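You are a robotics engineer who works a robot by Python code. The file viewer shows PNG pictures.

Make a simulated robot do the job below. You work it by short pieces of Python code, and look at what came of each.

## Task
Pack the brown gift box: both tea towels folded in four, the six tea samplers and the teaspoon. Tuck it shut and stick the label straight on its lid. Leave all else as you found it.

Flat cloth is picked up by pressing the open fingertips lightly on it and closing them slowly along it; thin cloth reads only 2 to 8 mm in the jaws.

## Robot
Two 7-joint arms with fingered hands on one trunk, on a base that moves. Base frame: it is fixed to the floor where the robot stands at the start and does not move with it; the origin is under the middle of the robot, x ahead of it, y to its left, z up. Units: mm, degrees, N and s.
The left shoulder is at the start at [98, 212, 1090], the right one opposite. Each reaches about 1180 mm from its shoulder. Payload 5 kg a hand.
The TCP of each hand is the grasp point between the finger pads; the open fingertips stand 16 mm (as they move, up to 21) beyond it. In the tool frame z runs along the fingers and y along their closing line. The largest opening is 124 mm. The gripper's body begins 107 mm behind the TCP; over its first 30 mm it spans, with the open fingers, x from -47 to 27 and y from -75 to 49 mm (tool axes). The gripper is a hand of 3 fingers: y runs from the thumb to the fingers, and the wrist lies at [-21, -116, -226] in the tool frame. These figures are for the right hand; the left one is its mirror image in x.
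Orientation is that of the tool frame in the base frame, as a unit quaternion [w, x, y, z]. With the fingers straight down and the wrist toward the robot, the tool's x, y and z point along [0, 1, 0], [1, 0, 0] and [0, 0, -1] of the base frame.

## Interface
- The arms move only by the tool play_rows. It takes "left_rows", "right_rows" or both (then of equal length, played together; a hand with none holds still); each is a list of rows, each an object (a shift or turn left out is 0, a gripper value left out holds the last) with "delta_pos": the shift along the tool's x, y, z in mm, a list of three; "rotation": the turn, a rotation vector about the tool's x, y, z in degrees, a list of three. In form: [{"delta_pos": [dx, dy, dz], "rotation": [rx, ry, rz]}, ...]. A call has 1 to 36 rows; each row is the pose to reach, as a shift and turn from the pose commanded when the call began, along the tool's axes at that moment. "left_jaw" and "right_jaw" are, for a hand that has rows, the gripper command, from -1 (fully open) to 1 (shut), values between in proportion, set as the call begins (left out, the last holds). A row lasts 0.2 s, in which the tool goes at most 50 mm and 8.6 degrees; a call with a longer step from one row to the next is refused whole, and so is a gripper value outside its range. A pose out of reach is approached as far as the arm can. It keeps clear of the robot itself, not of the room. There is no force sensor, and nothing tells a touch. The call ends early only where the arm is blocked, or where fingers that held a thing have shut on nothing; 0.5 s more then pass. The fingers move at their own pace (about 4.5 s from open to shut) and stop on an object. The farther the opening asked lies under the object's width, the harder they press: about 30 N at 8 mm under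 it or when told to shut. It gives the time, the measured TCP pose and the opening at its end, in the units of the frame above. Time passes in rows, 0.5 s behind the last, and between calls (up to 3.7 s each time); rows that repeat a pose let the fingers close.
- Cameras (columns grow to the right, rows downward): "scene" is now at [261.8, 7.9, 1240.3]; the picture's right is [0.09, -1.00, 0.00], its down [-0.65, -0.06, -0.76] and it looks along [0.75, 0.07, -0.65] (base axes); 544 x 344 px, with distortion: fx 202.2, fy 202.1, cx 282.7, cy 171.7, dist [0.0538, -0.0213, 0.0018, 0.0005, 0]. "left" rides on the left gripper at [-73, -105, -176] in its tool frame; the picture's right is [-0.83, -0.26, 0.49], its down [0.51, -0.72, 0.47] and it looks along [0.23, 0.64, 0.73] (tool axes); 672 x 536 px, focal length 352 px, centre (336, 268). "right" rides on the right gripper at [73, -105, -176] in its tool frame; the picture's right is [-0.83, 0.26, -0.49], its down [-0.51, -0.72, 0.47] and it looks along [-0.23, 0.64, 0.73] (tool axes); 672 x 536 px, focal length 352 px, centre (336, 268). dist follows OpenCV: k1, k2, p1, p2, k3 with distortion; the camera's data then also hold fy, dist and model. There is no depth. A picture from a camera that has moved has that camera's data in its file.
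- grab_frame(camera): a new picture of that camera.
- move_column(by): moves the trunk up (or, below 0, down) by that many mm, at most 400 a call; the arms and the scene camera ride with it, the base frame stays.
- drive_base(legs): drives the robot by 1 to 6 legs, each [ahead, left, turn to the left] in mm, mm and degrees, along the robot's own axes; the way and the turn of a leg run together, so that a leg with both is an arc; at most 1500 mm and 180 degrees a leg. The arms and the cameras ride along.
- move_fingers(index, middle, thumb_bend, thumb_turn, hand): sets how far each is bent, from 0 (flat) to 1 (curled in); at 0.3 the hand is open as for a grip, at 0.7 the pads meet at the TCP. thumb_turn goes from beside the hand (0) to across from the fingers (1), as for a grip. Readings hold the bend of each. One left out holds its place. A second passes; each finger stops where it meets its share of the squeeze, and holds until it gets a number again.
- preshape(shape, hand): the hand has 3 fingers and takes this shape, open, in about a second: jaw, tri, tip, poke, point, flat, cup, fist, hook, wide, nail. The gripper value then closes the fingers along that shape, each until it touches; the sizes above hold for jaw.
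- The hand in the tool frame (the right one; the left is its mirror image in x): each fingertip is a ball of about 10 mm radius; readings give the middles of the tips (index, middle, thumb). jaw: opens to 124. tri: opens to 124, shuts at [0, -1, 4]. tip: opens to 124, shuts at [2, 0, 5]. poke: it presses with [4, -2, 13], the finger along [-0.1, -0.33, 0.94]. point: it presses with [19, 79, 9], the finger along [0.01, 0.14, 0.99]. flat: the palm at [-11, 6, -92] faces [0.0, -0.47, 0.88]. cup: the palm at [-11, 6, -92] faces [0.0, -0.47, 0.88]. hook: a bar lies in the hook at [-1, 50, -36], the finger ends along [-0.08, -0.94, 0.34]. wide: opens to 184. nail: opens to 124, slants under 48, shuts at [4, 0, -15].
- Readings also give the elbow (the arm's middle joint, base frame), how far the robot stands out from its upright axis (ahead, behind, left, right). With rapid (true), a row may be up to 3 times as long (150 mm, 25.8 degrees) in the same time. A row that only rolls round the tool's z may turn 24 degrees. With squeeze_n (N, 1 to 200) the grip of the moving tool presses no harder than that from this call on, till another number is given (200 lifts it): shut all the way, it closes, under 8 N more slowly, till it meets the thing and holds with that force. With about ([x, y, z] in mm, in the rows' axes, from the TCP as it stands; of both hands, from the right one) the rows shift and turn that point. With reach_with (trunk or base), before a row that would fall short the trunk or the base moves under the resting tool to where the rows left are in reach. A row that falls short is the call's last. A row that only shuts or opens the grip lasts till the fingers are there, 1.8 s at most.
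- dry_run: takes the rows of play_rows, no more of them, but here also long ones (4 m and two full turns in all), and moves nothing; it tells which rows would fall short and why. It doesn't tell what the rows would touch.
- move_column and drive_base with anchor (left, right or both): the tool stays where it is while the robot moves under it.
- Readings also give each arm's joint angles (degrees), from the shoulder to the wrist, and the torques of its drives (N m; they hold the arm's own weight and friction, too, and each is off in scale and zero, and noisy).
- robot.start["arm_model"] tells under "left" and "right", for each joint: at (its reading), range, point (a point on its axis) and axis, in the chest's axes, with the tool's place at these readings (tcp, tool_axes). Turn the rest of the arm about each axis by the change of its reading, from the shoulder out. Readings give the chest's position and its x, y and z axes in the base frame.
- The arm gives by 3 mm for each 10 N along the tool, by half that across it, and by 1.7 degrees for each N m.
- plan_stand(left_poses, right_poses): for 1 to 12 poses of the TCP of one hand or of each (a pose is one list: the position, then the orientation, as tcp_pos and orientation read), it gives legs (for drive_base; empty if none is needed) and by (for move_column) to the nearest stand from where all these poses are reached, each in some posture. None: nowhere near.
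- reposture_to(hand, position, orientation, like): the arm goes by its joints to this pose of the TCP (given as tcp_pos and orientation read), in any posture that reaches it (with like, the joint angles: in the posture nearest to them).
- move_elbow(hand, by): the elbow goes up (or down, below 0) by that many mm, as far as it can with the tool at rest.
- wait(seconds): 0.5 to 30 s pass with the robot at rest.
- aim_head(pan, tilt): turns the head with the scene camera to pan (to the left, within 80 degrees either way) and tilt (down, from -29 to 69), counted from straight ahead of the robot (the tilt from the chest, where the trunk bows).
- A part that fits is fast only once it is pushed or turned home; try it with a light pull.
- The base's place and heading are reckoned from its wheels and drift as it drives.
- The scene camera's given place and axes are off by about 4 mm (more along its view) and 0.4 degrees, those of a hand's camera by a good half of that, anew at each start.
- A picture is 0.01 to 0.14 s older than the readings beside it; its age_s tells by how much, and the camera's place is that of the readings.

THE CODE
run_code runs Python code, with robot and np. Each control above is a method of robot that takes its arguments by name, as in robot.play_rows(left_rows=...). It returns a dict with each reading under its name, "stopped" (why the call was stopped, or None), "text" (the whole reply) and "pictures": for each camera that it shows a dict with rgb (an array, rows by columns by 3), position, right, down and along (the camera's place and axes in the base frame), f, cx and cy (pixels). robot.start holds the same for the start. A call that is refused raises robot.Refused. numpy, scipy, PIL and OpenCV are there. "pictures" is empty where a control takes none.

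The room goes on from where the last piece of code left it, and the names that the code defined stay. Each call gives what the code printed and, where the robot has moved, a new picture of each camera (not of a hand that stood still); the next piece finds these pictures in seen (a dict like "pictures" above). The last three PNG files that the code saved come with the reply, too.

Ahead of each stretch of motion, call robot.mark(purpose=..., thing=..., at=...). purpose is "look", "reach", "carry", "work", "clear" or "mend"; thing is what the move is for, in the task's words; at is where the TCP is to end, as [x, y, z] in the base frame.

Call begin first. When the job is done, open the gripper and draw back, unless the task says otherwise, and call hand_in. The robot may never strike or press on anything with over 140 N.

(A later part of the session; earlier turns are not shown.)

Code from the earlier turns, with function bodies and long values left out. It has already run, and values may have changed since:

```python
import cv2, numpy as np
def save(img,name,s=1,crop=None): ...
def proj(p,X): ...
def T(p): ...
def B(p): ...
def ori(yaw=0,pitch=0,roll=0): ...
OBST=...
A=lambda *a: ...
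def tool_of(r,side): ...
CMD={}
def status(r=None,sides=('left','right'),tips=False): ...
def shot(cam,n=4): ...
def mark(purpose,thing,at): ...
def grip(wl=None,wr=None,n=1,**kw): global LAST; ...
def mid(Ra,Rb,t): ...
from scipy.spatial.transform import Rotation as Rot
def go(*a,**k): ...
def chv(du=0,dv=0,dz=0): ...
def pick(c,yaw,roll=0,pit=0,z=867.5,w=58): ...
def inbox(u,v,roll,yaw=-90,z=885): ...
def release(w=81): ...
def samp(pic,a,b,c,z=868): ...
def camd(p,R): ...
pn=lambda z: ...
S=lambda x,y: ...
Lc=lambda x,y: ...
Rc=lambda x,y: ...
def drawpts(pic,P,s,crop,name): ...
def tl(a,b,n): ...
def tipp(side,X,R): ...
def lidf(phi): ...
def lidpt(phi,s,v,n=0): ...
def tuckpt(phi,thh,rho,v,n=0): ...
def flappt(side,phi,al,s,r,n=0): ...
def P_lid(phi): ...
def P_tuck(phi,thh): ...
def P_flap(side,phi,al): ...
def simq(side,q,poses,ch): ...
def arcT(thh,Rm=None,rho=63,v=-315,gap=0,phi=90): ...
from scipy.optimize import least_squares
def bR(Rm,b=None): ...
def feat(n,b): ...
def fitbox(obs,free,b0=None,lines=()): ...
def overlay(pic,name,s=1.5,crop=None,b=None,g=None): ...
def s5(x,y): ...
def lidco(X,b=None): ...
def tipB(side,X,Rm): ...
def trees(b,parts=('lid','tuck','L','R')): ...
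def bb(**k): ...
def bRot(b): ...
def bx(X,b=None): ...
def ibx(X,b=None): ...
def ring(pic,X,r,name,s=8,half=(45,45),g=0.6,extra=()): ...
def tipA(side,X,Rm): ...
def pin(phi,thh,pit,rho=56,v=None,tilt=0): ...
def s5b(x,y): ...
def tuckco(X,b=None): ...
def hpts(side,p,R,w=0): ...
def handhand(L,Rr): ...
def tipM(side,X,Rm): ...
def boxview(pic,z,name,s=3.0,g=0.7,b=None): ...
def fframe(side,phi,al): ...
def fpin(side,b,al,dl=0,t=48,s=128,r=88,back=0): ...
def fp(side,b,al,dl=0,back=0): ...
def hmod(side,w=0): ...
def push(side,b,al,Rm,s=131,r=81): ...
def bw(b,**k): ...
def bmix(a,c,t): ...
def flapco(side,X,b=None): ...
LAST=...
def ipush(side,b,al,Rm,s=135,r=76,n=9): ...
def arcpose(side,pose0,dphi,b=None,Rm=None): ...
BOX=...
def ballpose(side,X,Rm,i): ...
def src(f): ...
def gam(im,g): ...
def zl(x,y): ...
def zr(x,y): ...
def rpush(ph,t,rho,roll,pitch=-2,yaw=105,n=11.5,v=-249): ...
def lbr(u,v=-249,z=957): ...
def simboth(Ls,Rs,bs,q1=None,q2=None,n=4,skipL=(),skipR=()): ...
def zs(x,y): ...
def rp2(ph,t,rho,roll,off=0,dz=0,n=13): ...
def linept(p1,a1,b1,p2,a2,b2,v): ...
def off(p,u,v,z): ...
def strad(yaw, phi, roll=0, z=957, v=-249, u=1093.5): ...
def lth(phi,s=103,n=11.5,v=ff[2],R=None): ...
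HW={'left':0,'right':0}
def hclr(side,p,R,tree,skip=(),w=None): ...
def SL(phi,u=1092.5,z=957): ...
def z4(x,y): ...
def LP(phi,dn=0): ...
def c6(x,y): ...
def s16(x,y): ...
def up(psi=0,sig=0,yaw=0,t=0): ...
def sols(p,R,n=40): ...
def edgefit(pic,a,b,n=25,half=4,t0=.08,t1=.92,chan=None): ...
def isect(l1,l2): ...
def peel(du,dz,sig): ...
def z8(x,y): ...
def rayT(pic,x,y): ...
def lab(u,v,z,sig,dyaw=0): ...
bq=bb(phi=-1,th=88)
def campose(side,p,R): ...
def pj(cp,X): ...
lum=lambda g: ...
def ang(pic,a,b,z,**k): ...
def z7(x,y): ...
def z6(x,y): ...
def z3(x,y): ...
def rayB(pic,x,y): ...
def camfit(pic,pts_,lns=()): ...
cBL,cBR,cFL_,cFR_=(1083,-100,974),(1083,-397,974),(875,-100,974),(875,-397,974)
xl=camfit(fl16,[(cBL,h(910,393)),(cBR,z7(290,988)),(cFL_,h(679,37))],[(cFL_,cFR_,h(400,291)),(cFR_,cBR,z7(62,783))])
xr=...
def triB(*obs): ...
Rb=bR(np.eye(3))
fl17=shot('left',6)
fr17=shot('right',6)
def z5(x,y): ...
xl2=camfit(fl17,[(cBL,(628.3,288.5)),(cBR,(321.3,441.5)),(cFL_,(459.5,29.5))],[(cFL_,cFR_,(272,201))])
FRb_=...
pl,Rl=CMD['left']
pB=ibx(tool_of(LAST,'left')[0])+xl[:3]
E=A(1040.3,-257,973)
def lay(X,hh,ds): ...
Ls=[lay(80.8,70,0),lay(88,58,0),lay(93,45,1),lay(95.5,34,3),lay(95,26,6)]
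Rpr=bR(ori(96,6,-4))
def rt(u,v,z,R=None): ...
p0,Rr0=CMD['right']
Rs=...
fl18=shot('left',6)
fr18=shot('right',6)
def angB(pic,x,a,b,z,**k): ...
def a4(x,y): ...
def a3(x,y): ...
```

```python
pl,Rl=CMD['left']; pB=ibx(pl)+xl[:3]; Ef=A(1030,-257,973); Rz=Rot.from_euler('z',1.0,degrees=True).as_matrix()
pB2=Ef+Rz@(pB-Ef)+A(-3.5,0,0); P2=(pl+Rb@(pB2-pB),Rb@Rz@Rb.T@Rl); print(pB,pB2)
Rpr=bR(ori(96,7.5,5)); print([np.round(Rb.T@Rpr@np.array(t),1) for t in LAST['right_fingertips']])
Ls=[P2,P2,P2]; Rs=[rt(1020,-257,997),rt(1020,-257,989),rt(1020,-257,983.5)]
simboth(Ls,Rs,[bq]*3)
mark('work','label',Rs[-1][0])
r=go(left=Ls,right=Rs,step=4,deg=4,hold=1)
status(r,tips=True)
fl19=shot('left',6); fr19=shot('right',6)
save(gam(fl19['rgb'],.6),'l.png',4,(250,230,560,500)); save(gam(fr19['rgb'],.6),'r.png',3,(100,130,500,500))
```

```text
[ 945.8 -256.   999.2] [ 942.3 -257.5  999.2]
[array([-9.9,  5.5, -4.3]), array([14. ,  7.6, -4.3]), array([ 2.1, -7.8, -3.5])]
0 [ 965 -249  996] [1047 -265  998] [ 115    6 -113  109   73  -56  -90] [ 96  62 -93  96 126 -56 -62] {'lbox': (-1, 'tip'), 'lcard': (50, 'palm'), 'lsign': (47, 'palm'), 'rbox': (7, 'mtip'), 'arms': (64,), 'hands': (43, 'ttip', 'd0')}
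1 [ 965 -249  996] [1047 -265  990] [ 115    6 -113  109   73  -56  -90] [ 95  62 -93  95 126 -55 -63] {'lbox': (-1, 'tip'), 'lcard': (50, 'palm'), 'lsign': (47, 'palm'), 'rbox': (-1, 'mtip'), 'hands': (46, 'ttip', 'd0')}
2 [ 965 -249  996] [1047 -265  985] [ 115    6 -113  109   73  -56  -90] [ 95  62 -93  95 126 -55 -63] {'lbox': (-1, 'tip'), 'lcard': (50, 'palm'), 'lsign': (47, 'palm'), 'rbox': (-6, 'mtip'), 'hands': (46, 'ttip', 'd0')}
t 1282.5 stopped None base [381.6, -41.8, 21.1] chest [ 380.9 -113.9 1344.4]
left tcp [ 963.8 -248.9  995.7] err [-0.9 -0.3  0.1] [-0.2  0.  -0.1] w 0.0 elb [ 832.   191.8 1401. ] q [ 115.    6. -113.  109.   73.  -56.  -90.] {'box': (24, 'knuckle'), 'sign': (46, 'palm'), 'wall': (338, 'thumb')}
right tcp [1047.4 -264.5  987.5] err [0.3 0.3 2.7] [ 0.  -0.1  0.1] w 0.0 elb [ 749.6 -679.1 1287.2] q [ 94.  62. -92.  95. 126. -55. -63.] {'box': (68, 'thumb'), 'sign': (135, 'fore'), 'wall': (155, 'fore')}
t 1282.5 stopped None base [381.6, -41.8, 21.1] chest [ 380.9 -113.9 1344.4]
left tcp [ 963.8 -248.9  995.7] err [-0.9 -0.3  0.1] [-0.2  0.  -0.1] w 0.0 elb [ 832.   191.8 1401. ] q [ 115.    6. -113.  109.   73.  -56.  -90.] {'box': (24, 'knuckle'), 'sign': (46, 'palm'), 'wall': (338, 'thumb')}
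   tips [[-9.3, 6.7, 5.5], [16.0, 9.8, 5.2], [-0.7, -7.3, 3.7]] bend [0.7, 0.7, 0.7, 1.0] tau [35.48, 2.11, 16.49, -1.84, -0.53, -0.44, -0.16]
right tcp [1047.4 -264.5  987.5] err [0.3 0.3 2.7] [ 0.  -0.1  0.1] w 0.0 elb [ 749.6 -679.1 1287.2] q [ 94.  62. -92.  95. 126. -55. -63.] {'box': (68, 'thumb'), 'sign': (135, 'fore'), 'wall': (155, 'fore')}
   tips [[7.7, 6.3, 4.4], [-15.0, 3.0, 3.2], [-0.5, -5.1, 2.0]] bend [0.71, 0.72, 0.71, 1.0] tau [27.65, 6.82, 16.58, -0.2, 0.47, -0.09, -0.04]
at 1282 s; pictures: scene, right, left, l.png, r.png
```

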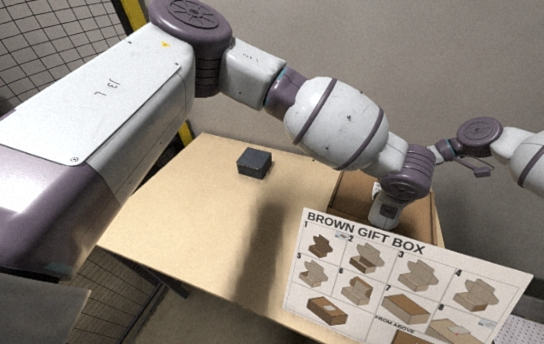

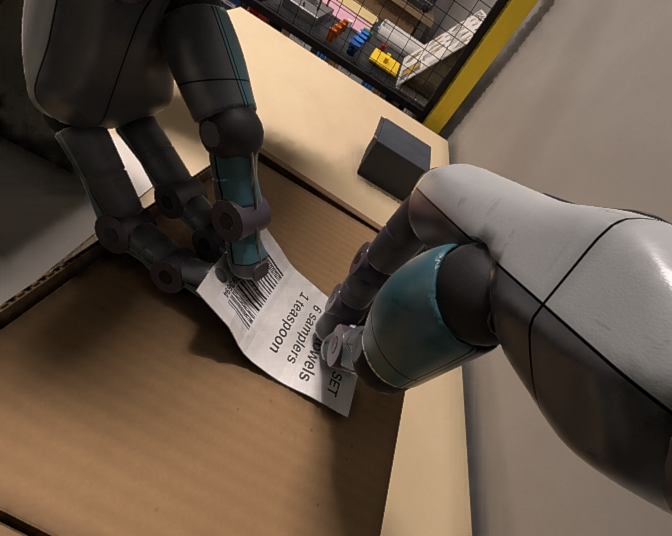

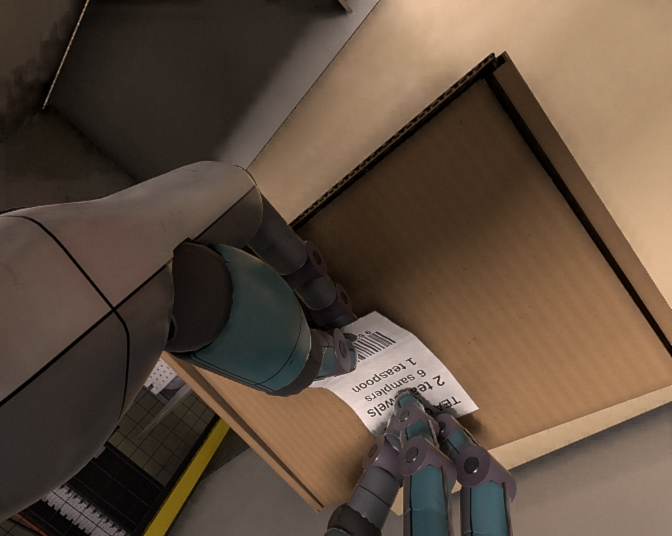

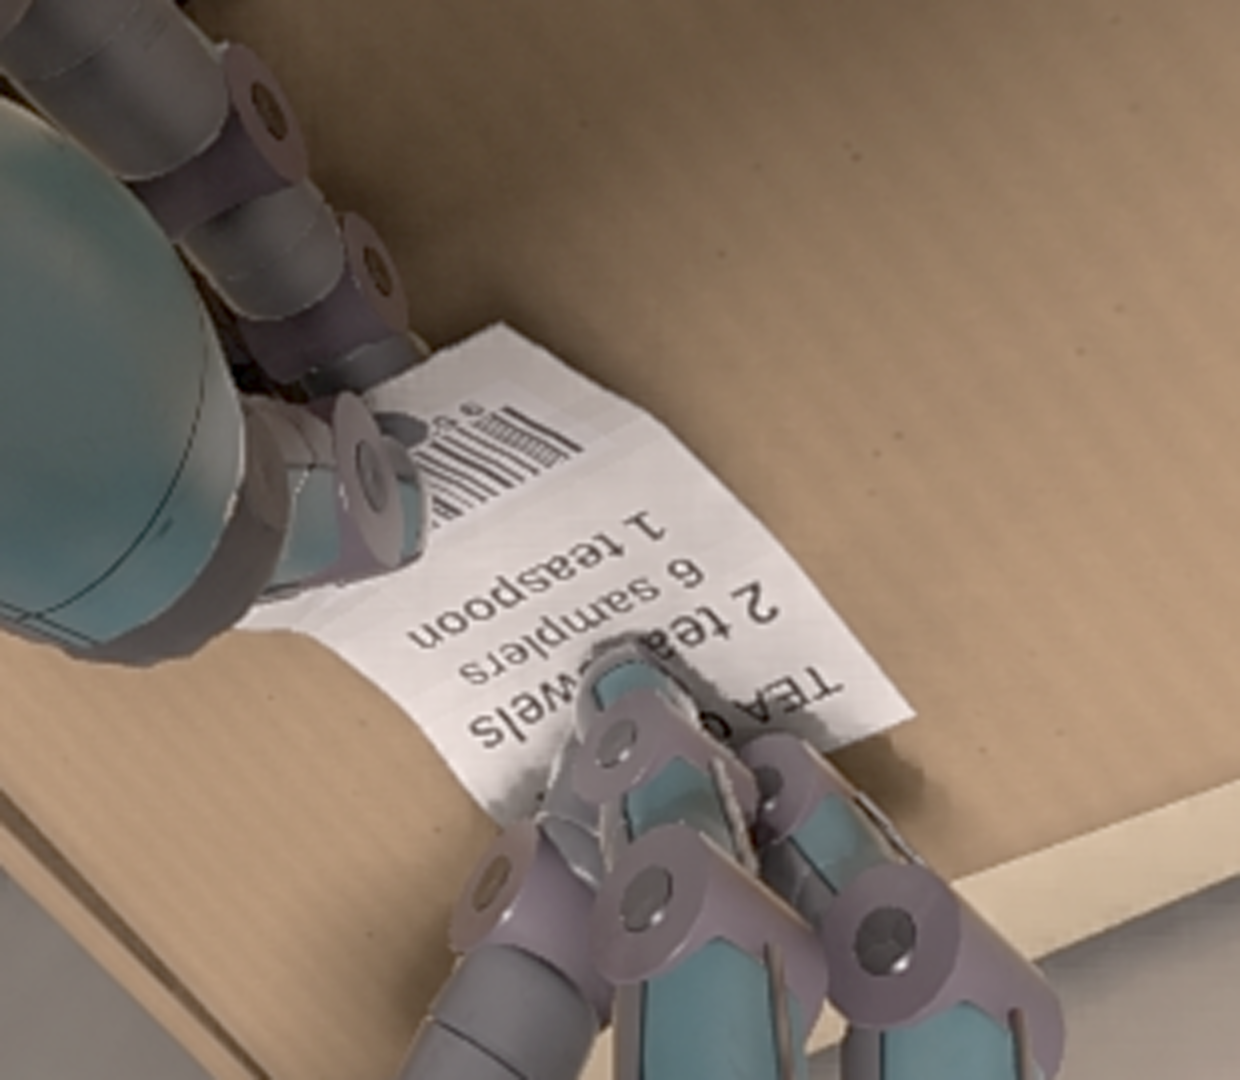

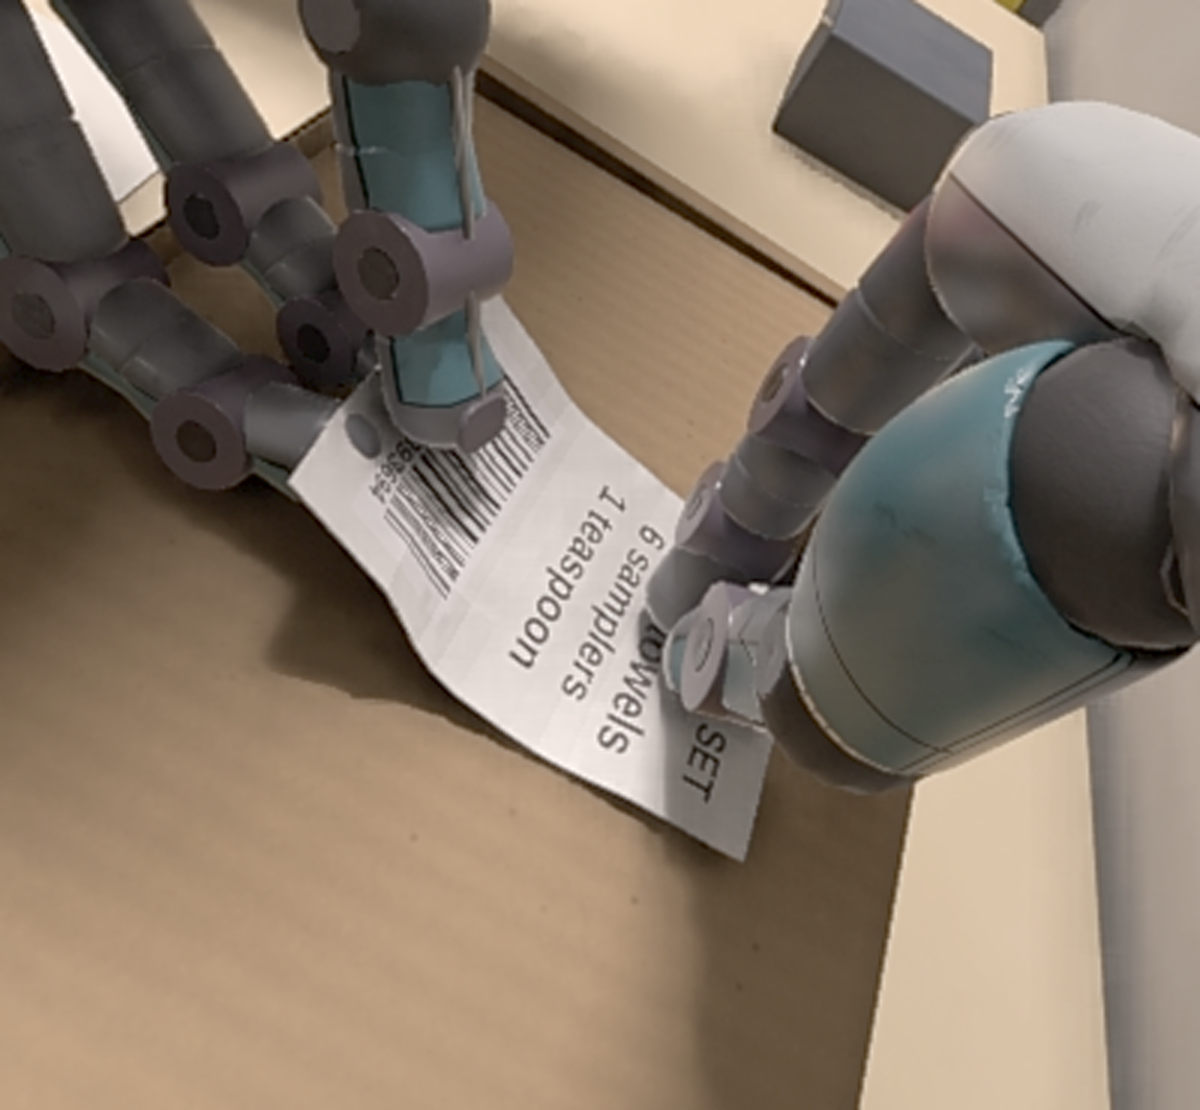

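```python
pl,Rl=CMD['left']
def lw(u,v,z,ds): return pl+Rb@A(u,v,z),Rb@Rot.from_euler('y',ds,degrees=True).as_matrix()@Rb.T@Rl
Ls=[lw(-14,0,3,4),lw(-32,0,8,9),lw(-40,12,30,11),lw(-38,45,65,11)]
HW['left']=14
simboth(Ls,[CMD['right']]*4,[bq]*4)
mark('clear','label',Ls[-1][0])
r=grip(wl=14,n=1)
r=go(left=Ls,step=12,deg=4)
fl20=shot('left',6); fr20=shot('right',6)
save(gam(fl20['rgb'],.6),'l.png',1.5); save(gam(fr20['rgb'],.6),'r.png',3,(100,130,500,500))
```

```text
0 [ 951 -247  999] [1047 -265  985] [ 115    6 -112  109   79  -57  -92] [ 94  62 -92  95 126 -55 -63] {'lbox': (-6, 'tip'), 'lcard': (45, 'palm'), 'lsign': (44, 'palm'), 'rbox': (-6, 'mtip'), 'hands': (49, 'ttip', 'dip')}
1 [ 933 -245 1004] [1047 -265  985] [ 115    7 -111  109   86  -58  -96] [ 94  62 -92  95 126 -55 -63] {'lbox': (-1, 'tip'), 'lcard': (36, 'palm'), 'lsign': (36, 'palm'), 'rbox': (-6, 'mtip'), 'hands': (64, 'ttip', 'dip')}
2 [ 926 -232 1026] [1047 -265  985] [ 116    9 -109  110   90  -60  -98] [ 94  62 -92  95 126 -55 -63] {'lbox': (9, 'tip'), 'lcard': (26, 'palm'), 'lsign': (29, 'palm'), 'rbox': (-6, 'mtip')}
3 [ 932 -200 1061] [1047 -265  985] [ 119   13 -107  113   93  -62 -101] [ 94  62 -92  95 126 -55 -63] {'lbox': (34, 'tip'), 'lcard': (26, 'palm'), 'lsign': (31, 'palm'), 'rbox': (-6, 'mtip')}
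t 1284.2 None
left cmd [ 964.7 -248.6  995.6] err [ 1.  -0.6  2.1] [-0.4  0.1  0.1] w 15.7 [[-9.4, 17.1, 4.9], [16.6, 16.1, 4.0], [-0.1, -18.0, 2.9]] [30.82, 1.08, 12.71, 1.41, 0.53, -0.57, -0.1]
t 1286.8 stopped None base [381.6, -41.8, 21.1] chest [ 380.7 -114.  1345.2]
left tcp [ 930.5 -199.2 1060.6] err [-1.3  0.6  0. ] [-0.2 -0.1 -0.1] w 14.6 elb [ 810.1  249.6 1438.9] q [ 119.   13. -108.  113.   93.  -61. -101.] {'sign': (34, 'knuckle'), 'box': (110, 'knuckle'), 'wall': (353, 'thumb')}
at 1287 s; pictures: scene, left, l.png, r.png
```

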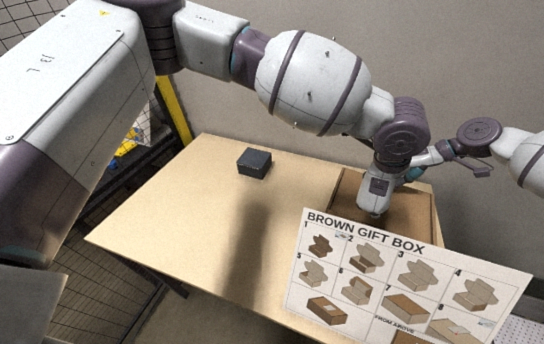

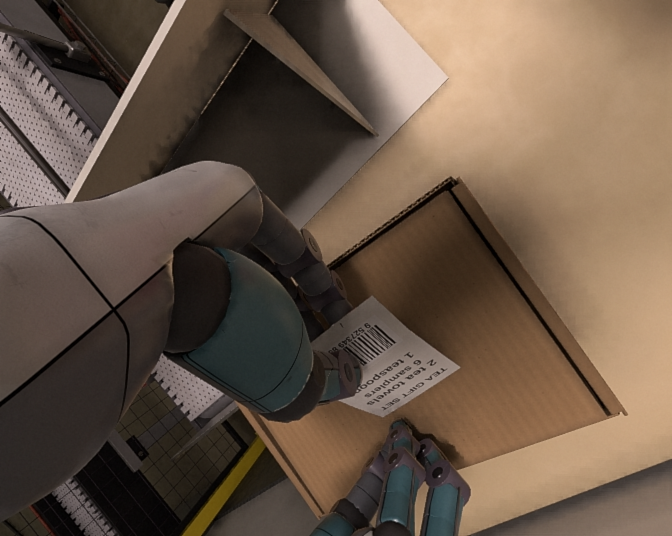

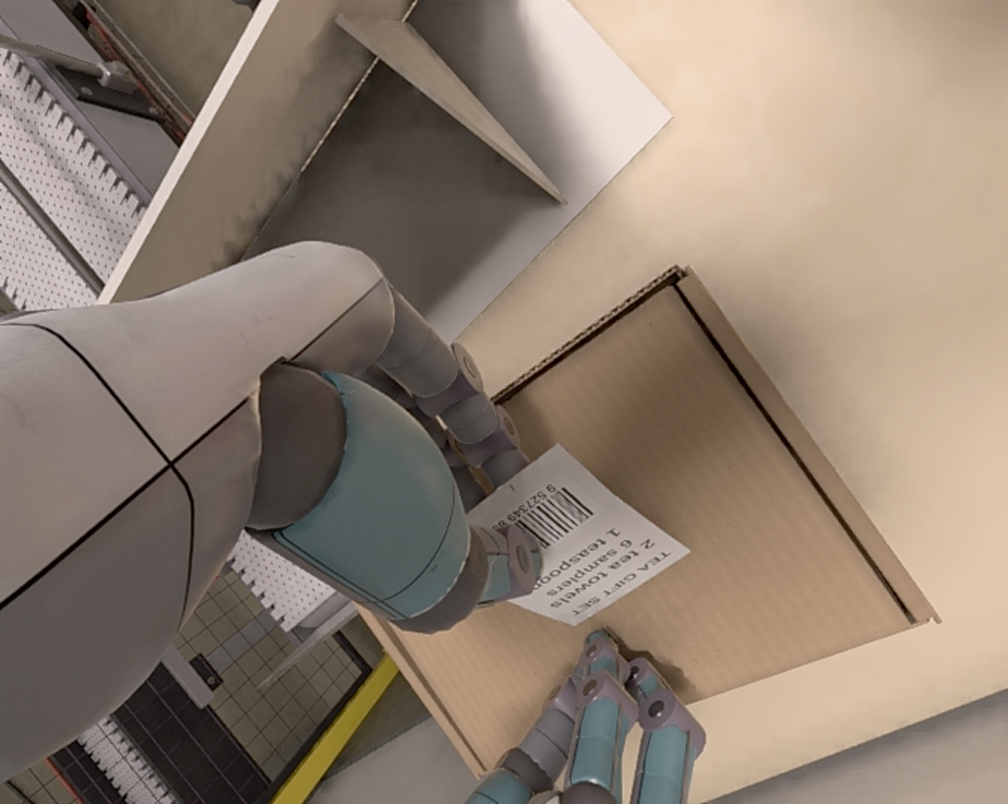

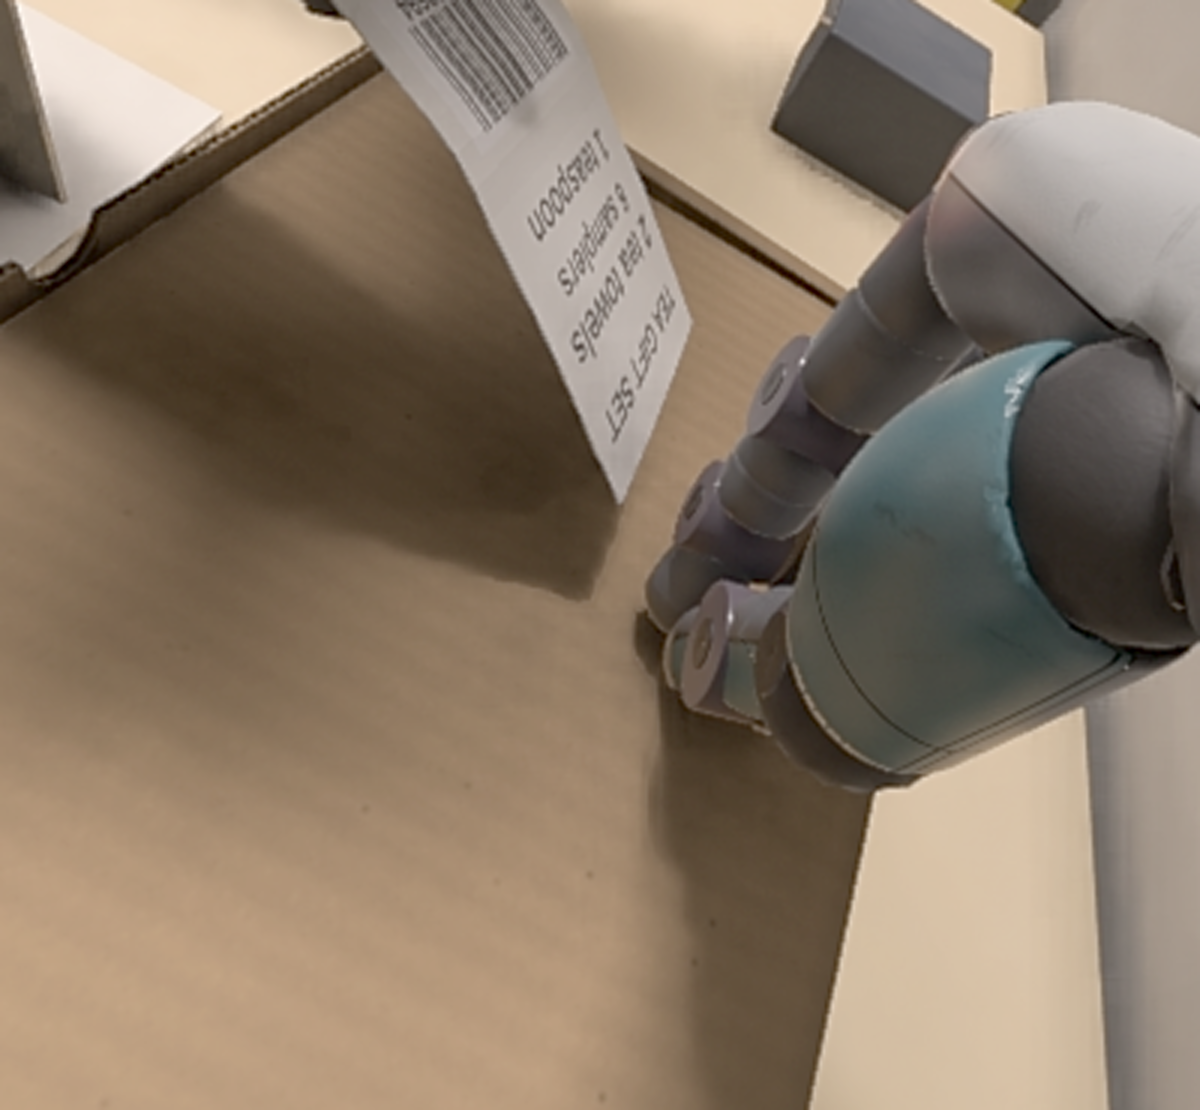

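```python
status(LAST,tips=True)
fs20=shot('scene',8)
save(gam(fl20['rgb'],.55),'l.png',7,(280,270,480,430)); save(gam(fr20['rgb'],.5),'r.png',3,(0,0,420,340)); save(gam(fs20['rgb'],.7),'s.png',8,(320,140,470,250))
```

```text
t 1286.8 stopped None base [381.6, -41.8, 21.1] chest [ 380.7 -114.  1345.2]
left tcp [ 930.5 -199.2 1060.6] err [-1.3  0.6  0. ] [-0.2 -0.1 -0.1] w 14.6 elb [ 810.1  249.6 1438.9] q [ 119.   13. -108.  113.   93.  -61. -101.] {'sign': (34, 'knuckle'), 'box': (110, 'knuckle'), 'wall': (353, 'thumb')}
   tips [[-8.6, 15.9, 5.2], [14.7, 17.1, 4.8], [-0.1, -18.0, 2.9]] bend [0.65, 0.65, 0.65, 1.0] tau [35.37, 1.73, 15.91, -2.93, -0.53, -0.38, -0.05]
right tcp [1047.8 -264.7  987.3] err [0.7 0.1 2.5] [ 0.1 -0.2 -0.1] w 0.0 elb [ 749.6 -679.2 1288.1] q [ 94.  62. -92.  95. 126. -55. -63.] {'box': (68, 'thumb'), 'sign': (135, 'fore'), 'wall': (155, 'fore')}
   tips [[7.7, 6.3, 4.4], [-14.0, 2.2, 3.3], [-0.5, -5.1, 2.0]] bend [0.71, 0.72, 0.71, 1.0] tau [29.36, 5.56, 15.87, 0.09, 0.56, -0.35, 0.11]
at 1287 s; pictures: l.png, r.png, s.png
```

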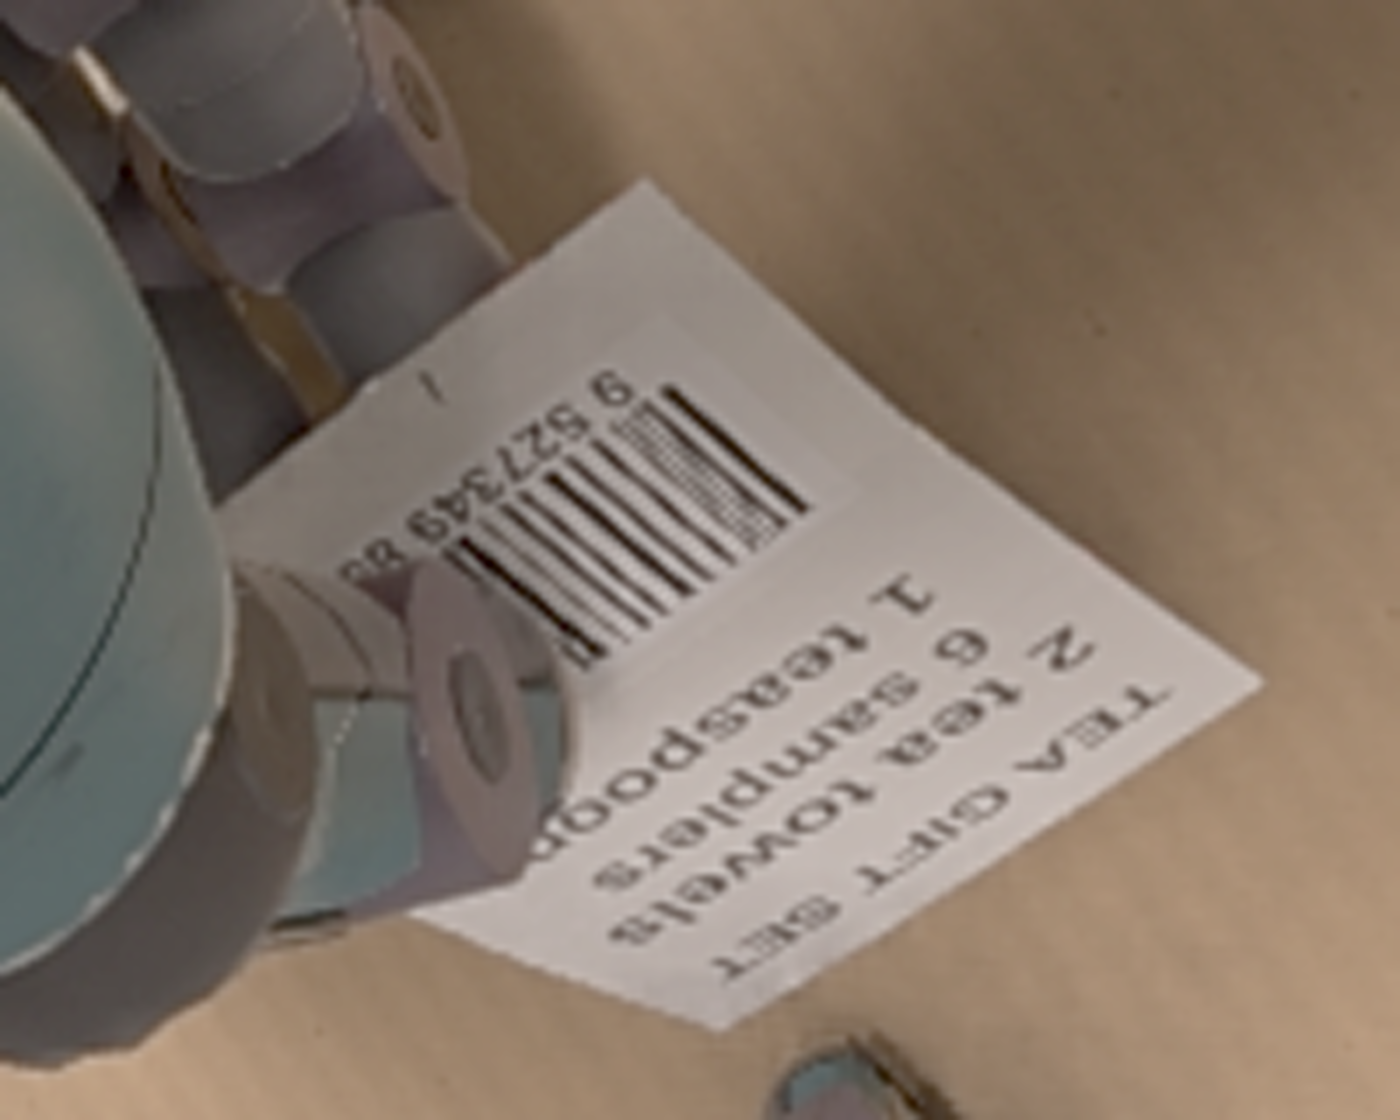

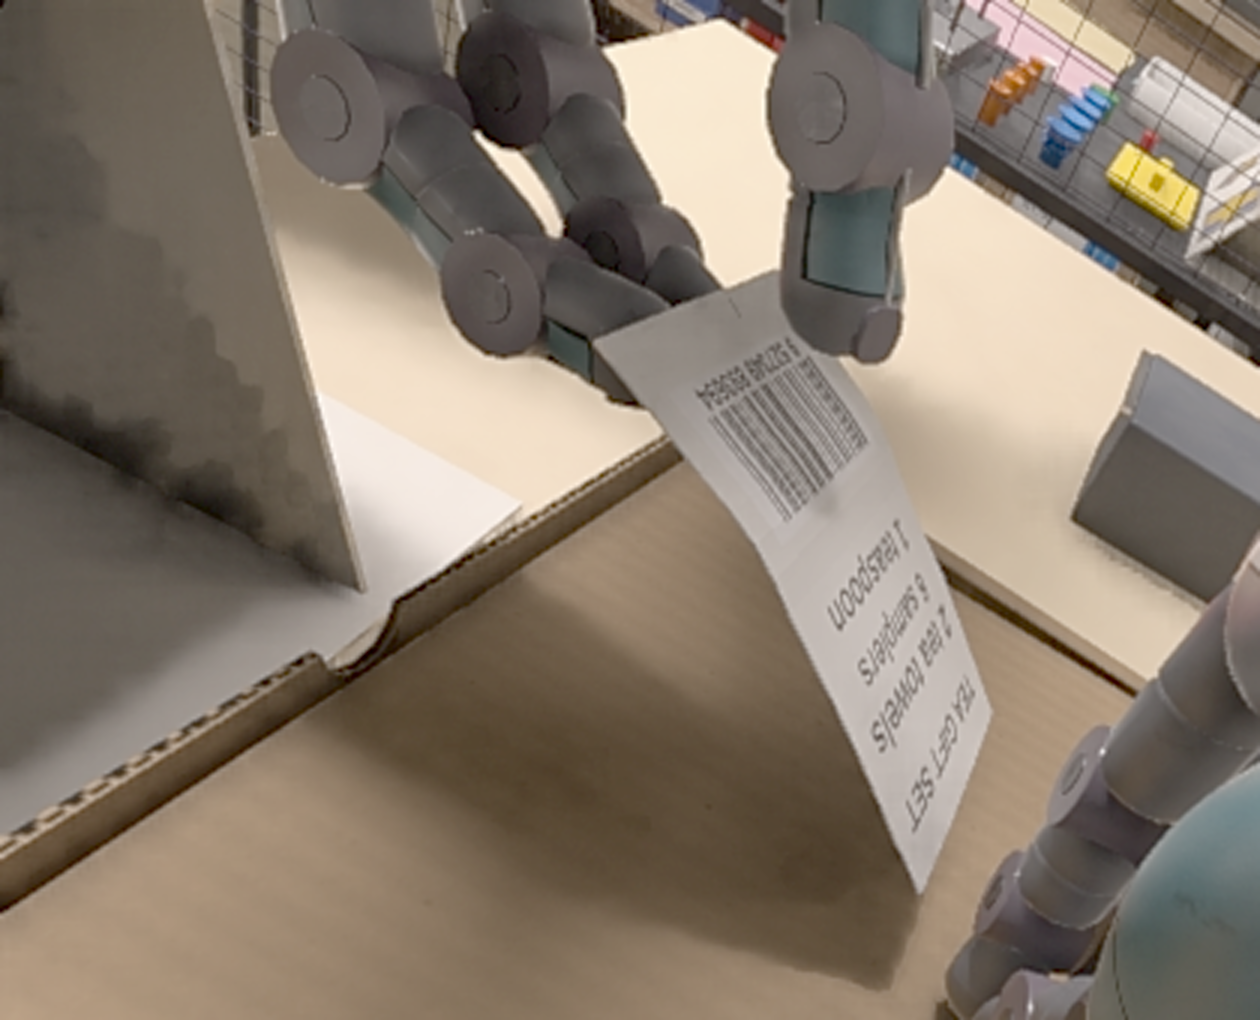

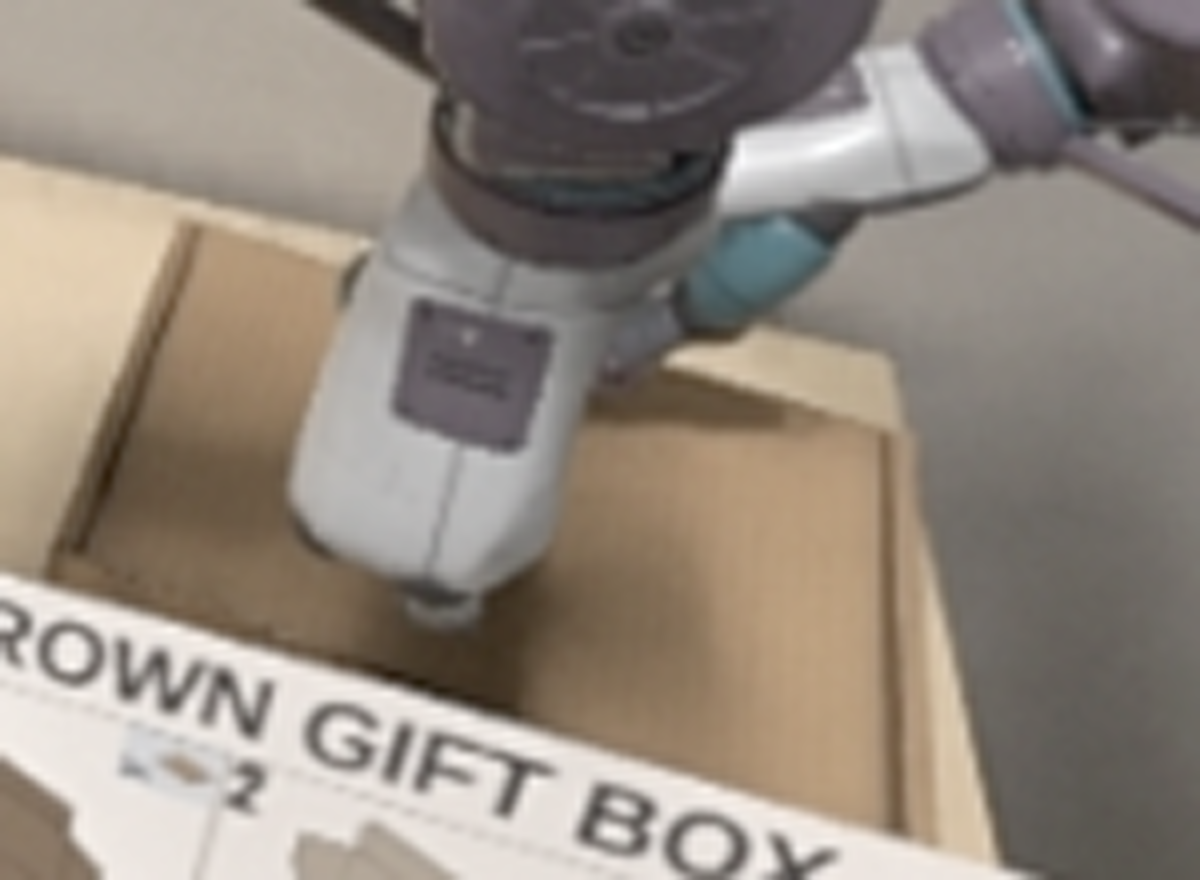

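```python
save(gam(fl20['rgb'],.55),'l.png',5,(300,160,520,320)); save(gam(fl20['rgb'],.55),'l2.png',5,(440,330,672,480))
print('L wall',angB(fl20,xl,(459,178),(626,414),974,half=3))
print('L hinge',angB(fl20,xl,(606,417),(470,464),974,half=3))
print('L front',angB(fl20,xl,(450,177),(332,264),974,half=3))
print('R hinge',angB(fr20,xr,a3(872,800),a3(812,1100),974,half=3))
print('R front(in)',angB(fr20,xr,(2,284),(100,220),974,half=2))
def linB(obs,v):
    M=[];c=[]
    for pic,x,a,b in obs:
        Rz=Rot.from_rotvec([0,0,np.radians(x[3])]).as_matrix(); o,d1=rayB(pic,*a); _,d2=rayB(pic,*b); nn=np.cross(Rz@d1,Rz@d2); nn/=np.linalg.norm(nn); M.append(nn); c.append(nn@(o+x[:3]))
    M.append([0,1,0]); c.append(v); return np.linalg.solve(np.array(M),c)
print(triB((fl20,xl,(280+1266/7-.5,270+682/7-.5)),(fr20,xr,(993/3-.5,712/3-.5))),triB((fl20,xl,(280+722/7-.5,270+1032/7-.5)),(fr20,xr,(920/3-.5,895/3-.5))),triB((fl20,xl,(280+430/7-.5,270+385/7-.5)),(fr20,xr,(735/3-.5,308/3-.5))))
p,R=tool_of(LAST,'left'); print([np.round(ibx(p+R@np.array(t))+xl[:3],1) for t in LAST['left_fingertips']])
```

```text
L wall (0.42, array([ 880.4, -102. ,  974. ]), array([1052.4, -100.7,  974. ]))
L hinge (-0.21, array([1067.7, -121.7,  974. ]), array([1067.4, -213. ,  974. ]))
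L front (0.81, array([ 859.5, -114.9,  974. ]), array([ 860.9, -210.4,  974. ]))
R hinge (-0.26, array([1068.2, -270.7,  974. ]), array([1068., -320.,  974.]))
R front(in) (1.62, array([ 864. , -318.6,  974. ]), array([ 862.6, -269.6,  974. ]))
(array([ 982.6, -177.2,  987.7]), [np.float64(1.0), np.float64(1.0)]) (array([ 988.1, -252.2,  996.9]), [np.float64(0.7), np.float64(0.7)]) (array([ 897.6, -203.4, 1056.4]), [np.float64(1.7), np.float64(1.7)])
[array([ 895.3, -205.5, 1048.4]), array([ 892.6, -228.4, 1051.8]), array([ 918.2, -211.3, 1074.2])]
at 1287 s; pictures: l.png, l2.png
```

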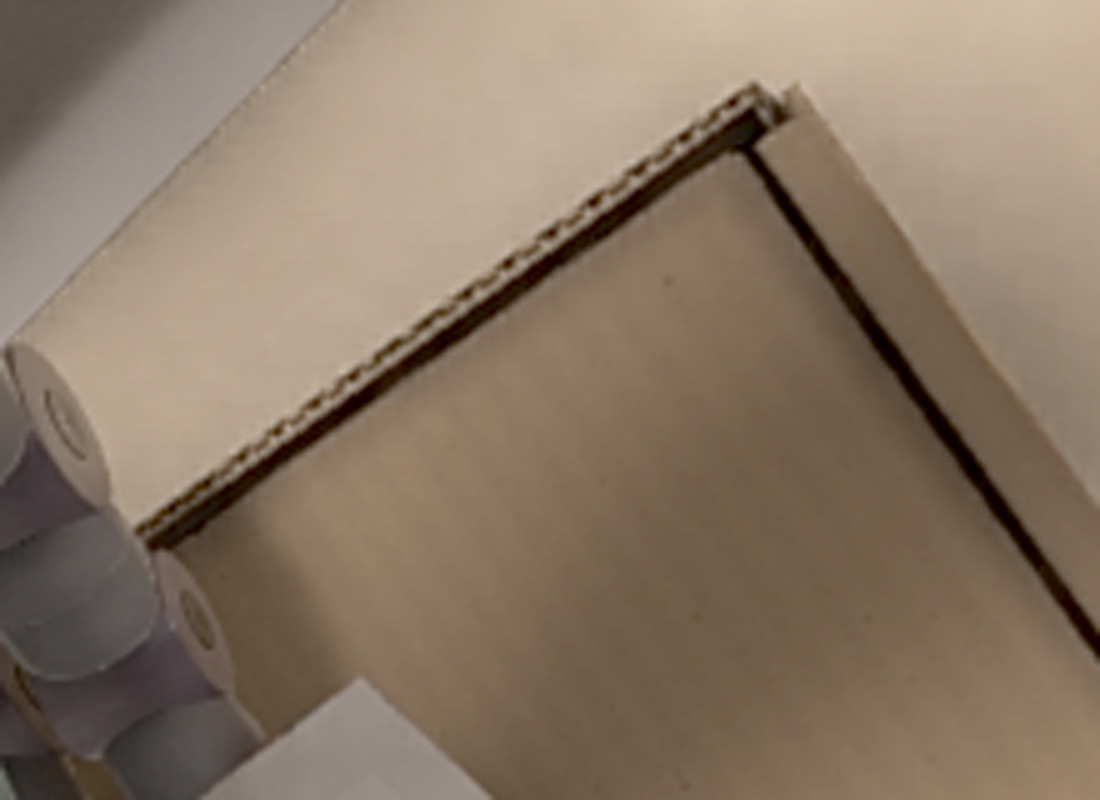

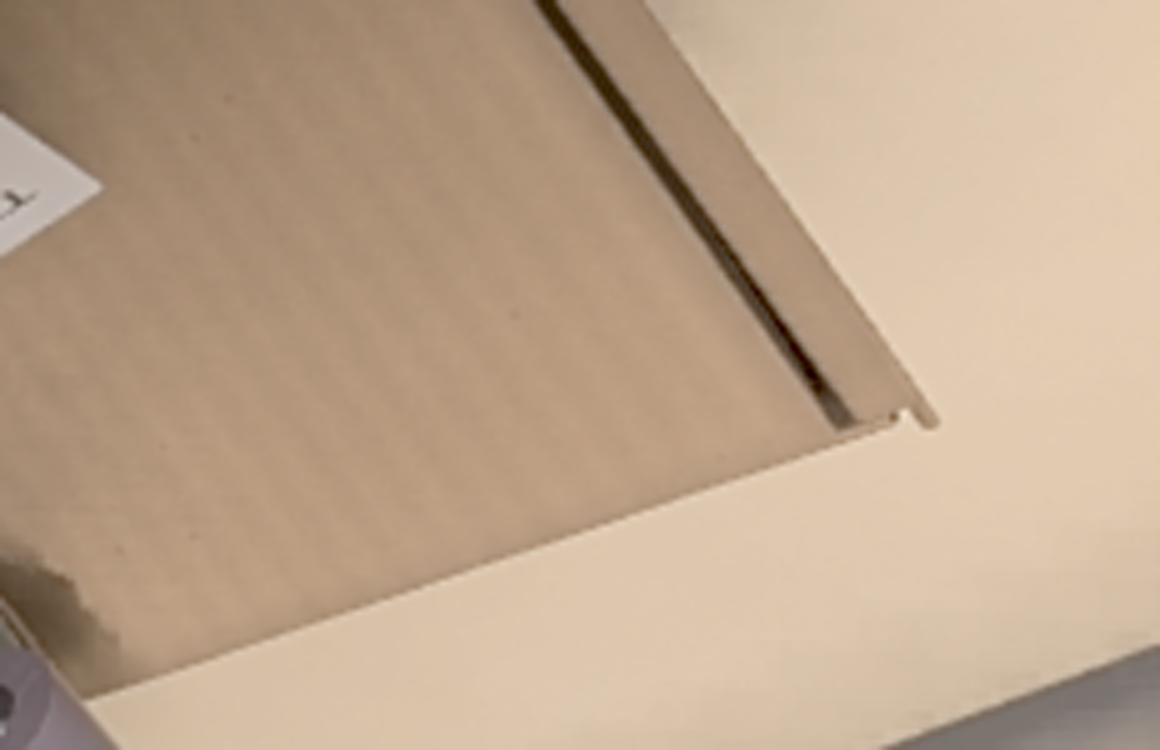

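```python
def a5(x,y): return (300+x/5-.5,160+y/5-.5)
def t3(x,y): return (x/3-.5,y/3-.5)
print('lid front',linB([(fl20,xl,a5(735,150),a5(215,522)),(fr20,xr,t3(20,903),t3(660,475))],-200))
print('rim inner',linB([(fl20,xl,a5(752,107),a5(160,540)),(fr20,xr,t3(20,862),t3(660,450))],-200))
# specks on the lid seen in both pictures
def lidmap(pic,x,z0,slope,du=-12.5,U=(880,1060),V=(-330,-120),s=3):
    uu,vv=np.meshgrid(np.arange(*U,1/s),np.arange(*V,1/s),indexing='ij'); X=np.stack([uu,vv,z0-(1082+du-uu)*slope],-1).reshape(-1,3)
    o=ibx(T(np.array(pic['position']))); Y=o+(X-o-x[:3])@Rot.from_rotvec([0,0,np.radians(x[3])]).as_matrix()
    Y=bx(Y); Yb=np.array([B(e) for e in np.eye(3)]); q=proj(pic,Y@Yb).reshape(uu.shape+(2,)).astype(np.float32)
    return cv2.remap(pic['rgb'],q[...,0],q[...,1],cv2.INTER_CUBIC)[::-1,::-1]
mL=lidmap(fl20,xl,974,.03,U=(850,1090),V=(-410,-90),s=2.5); mR=lidmap(fr20,xr,974,.03,U=(850,1090),V=(-410,-90),s=2.5)
save(np.hstack([gam(mL,.6),gam(mR,.5)]),'m.png',1)
```

```text
lid front [ 866.3 -200.   964.7]
rim inner [ 863.2 -200.   969.9]
at 1287 s; pictures: m.png
```

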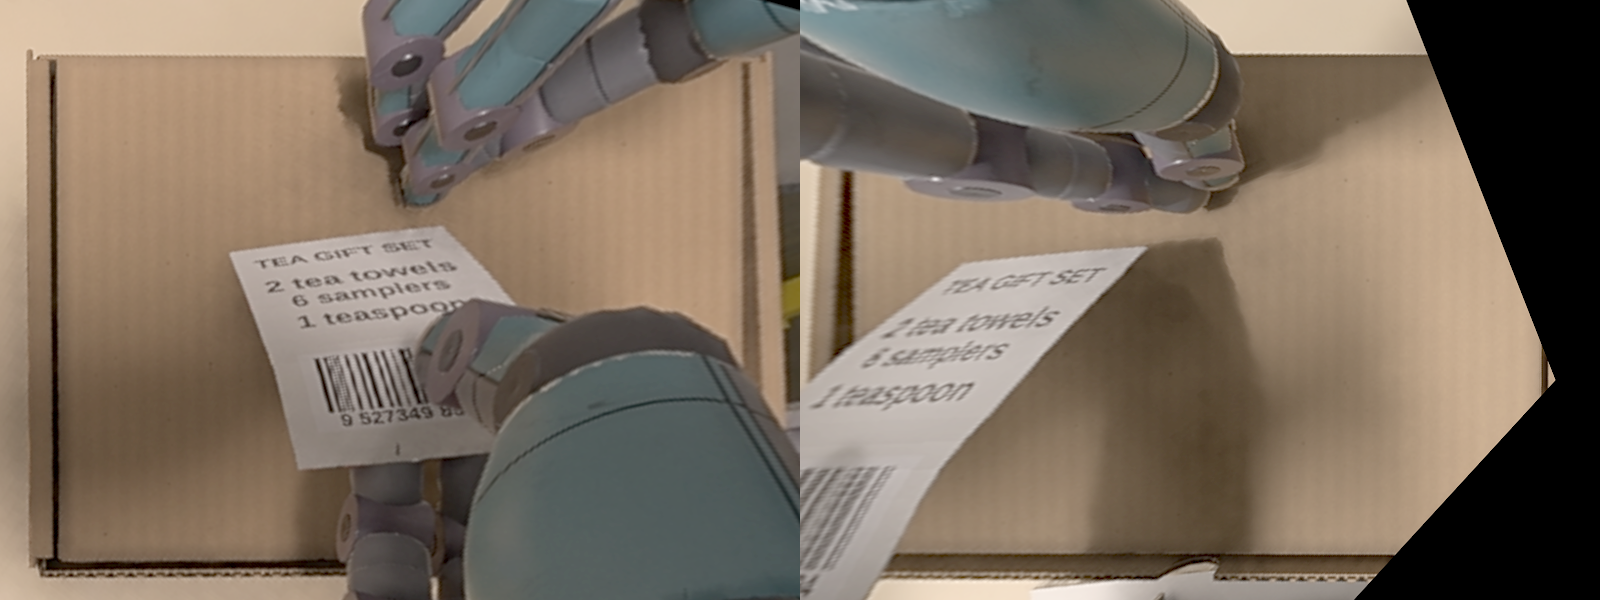

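```python
BOX['du']+=-12.6*np.cos(np.radians(-6)); BOX['dv']+=-12.6*np.sin(np.radians(-6)); BOX['yaw']+=0.25; print(BOX)
Rb=bR(np.eye(3)); OBST['box']=(bx(A(979,-248.5,912)),Rb,A(105,149,62))
print('L wall',angB(fl20,xl,(459,178),(626,414),974,half=3),'hinge',angB(fl20,xl,(606,417),(470,464),974,half=3),'R hinge',angB(fr20,xr,a3(872,800),a3(812,1100),974,half=3))
def y7(x,y): return (280+x/7-.5,270+y/7-.5)
FL_=triB((fl20,xl,y7(1266,682)),(fr20,xr,t3(993,712)))[0]; FR_=triB((fl20,xl,y7(722,1032)),(fr20,xr,t3(920,895)))[0]; TK=triB((fl20,xl,y7(430,385)),(fr20,xr,t3(735,308)))[0]
print(FL_,FR_,TK)
# near-left corner from the left camera, near-right from the right camera: 38 mm either side of the middle
oL,dL=rayB(fl20,*y7(648,177)); oL=oL+xl[:3]; oR,dR=rayB(fr20,*t3(594,340)); oR=oR+xr[:3]
def fz(x):
    NL,NR=oL+dL*x[0],oR+dR*x[1]; return [np.linalg.norm(NL-NR)-76.2,(np.linalg.norm(NL-FL_)-113.5),(np.linalg.norm(NR-FR_)-113.5)]
s=least_squares(fz,[220,220]); NL_,NR_=oL+dL*s.x[0],oR+dR*s.x[1]; print(NL_,NR_,s.fun)
for a,c in ((FL_,FR_),(NL_,NR_)):
    d=a-c; print('yaw',np.degrees(np.arctan2(-d[0],d[1])),'roll',np.degrees(np.arcsin(d[2]/np.linalg.norm(d))))
print('axis',(FL_+FR_)/2-(NL_+NR_)/2)
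pB=ibx(tool_of(LAST,'left')[0])+xl[:3]; print(pB)
```

```text
{'du': np.float64(16.029644906048645), 'dv': np.float64(0.497696942819047), 'yaw': -5.9, 'phi': -1, 'th': 88, 'aL': 88, 'aR': 88, 'dz': 0, 'pit': 0, 'rol': 0}
L wall (0.17, array([ 893.7, -101.5,  974. ]), array([1065.7, -101. ,  974. ])) hinge (-0.46, array([1080.9, -122.1,  974. ]), array([1080.2, -213.3,  974. ])) R hinge (-0.51, array([1080.7, -271.1,  974. ]), array([1080.2, -320.4,  974. ]))
[ 995.5 -177.2  987.7] [1000.7 -252.3  996.9] [ 910.4 -203.1 1056.4]
[ 903.7 -177.  1054.4] [ 912.4 -251.9 1064.7] [-0.1  0.  -2.2]
yaw 3.927580122512722 roll -7.0051584717576505
yaw 6.624812262589787 roll -7.8042284784138864
axis [ 90.1  -0.3 -67.3]
[ 915.8 -211.7 1064.3]
at 1287 s; pictures: none, as the robot has not moved
```

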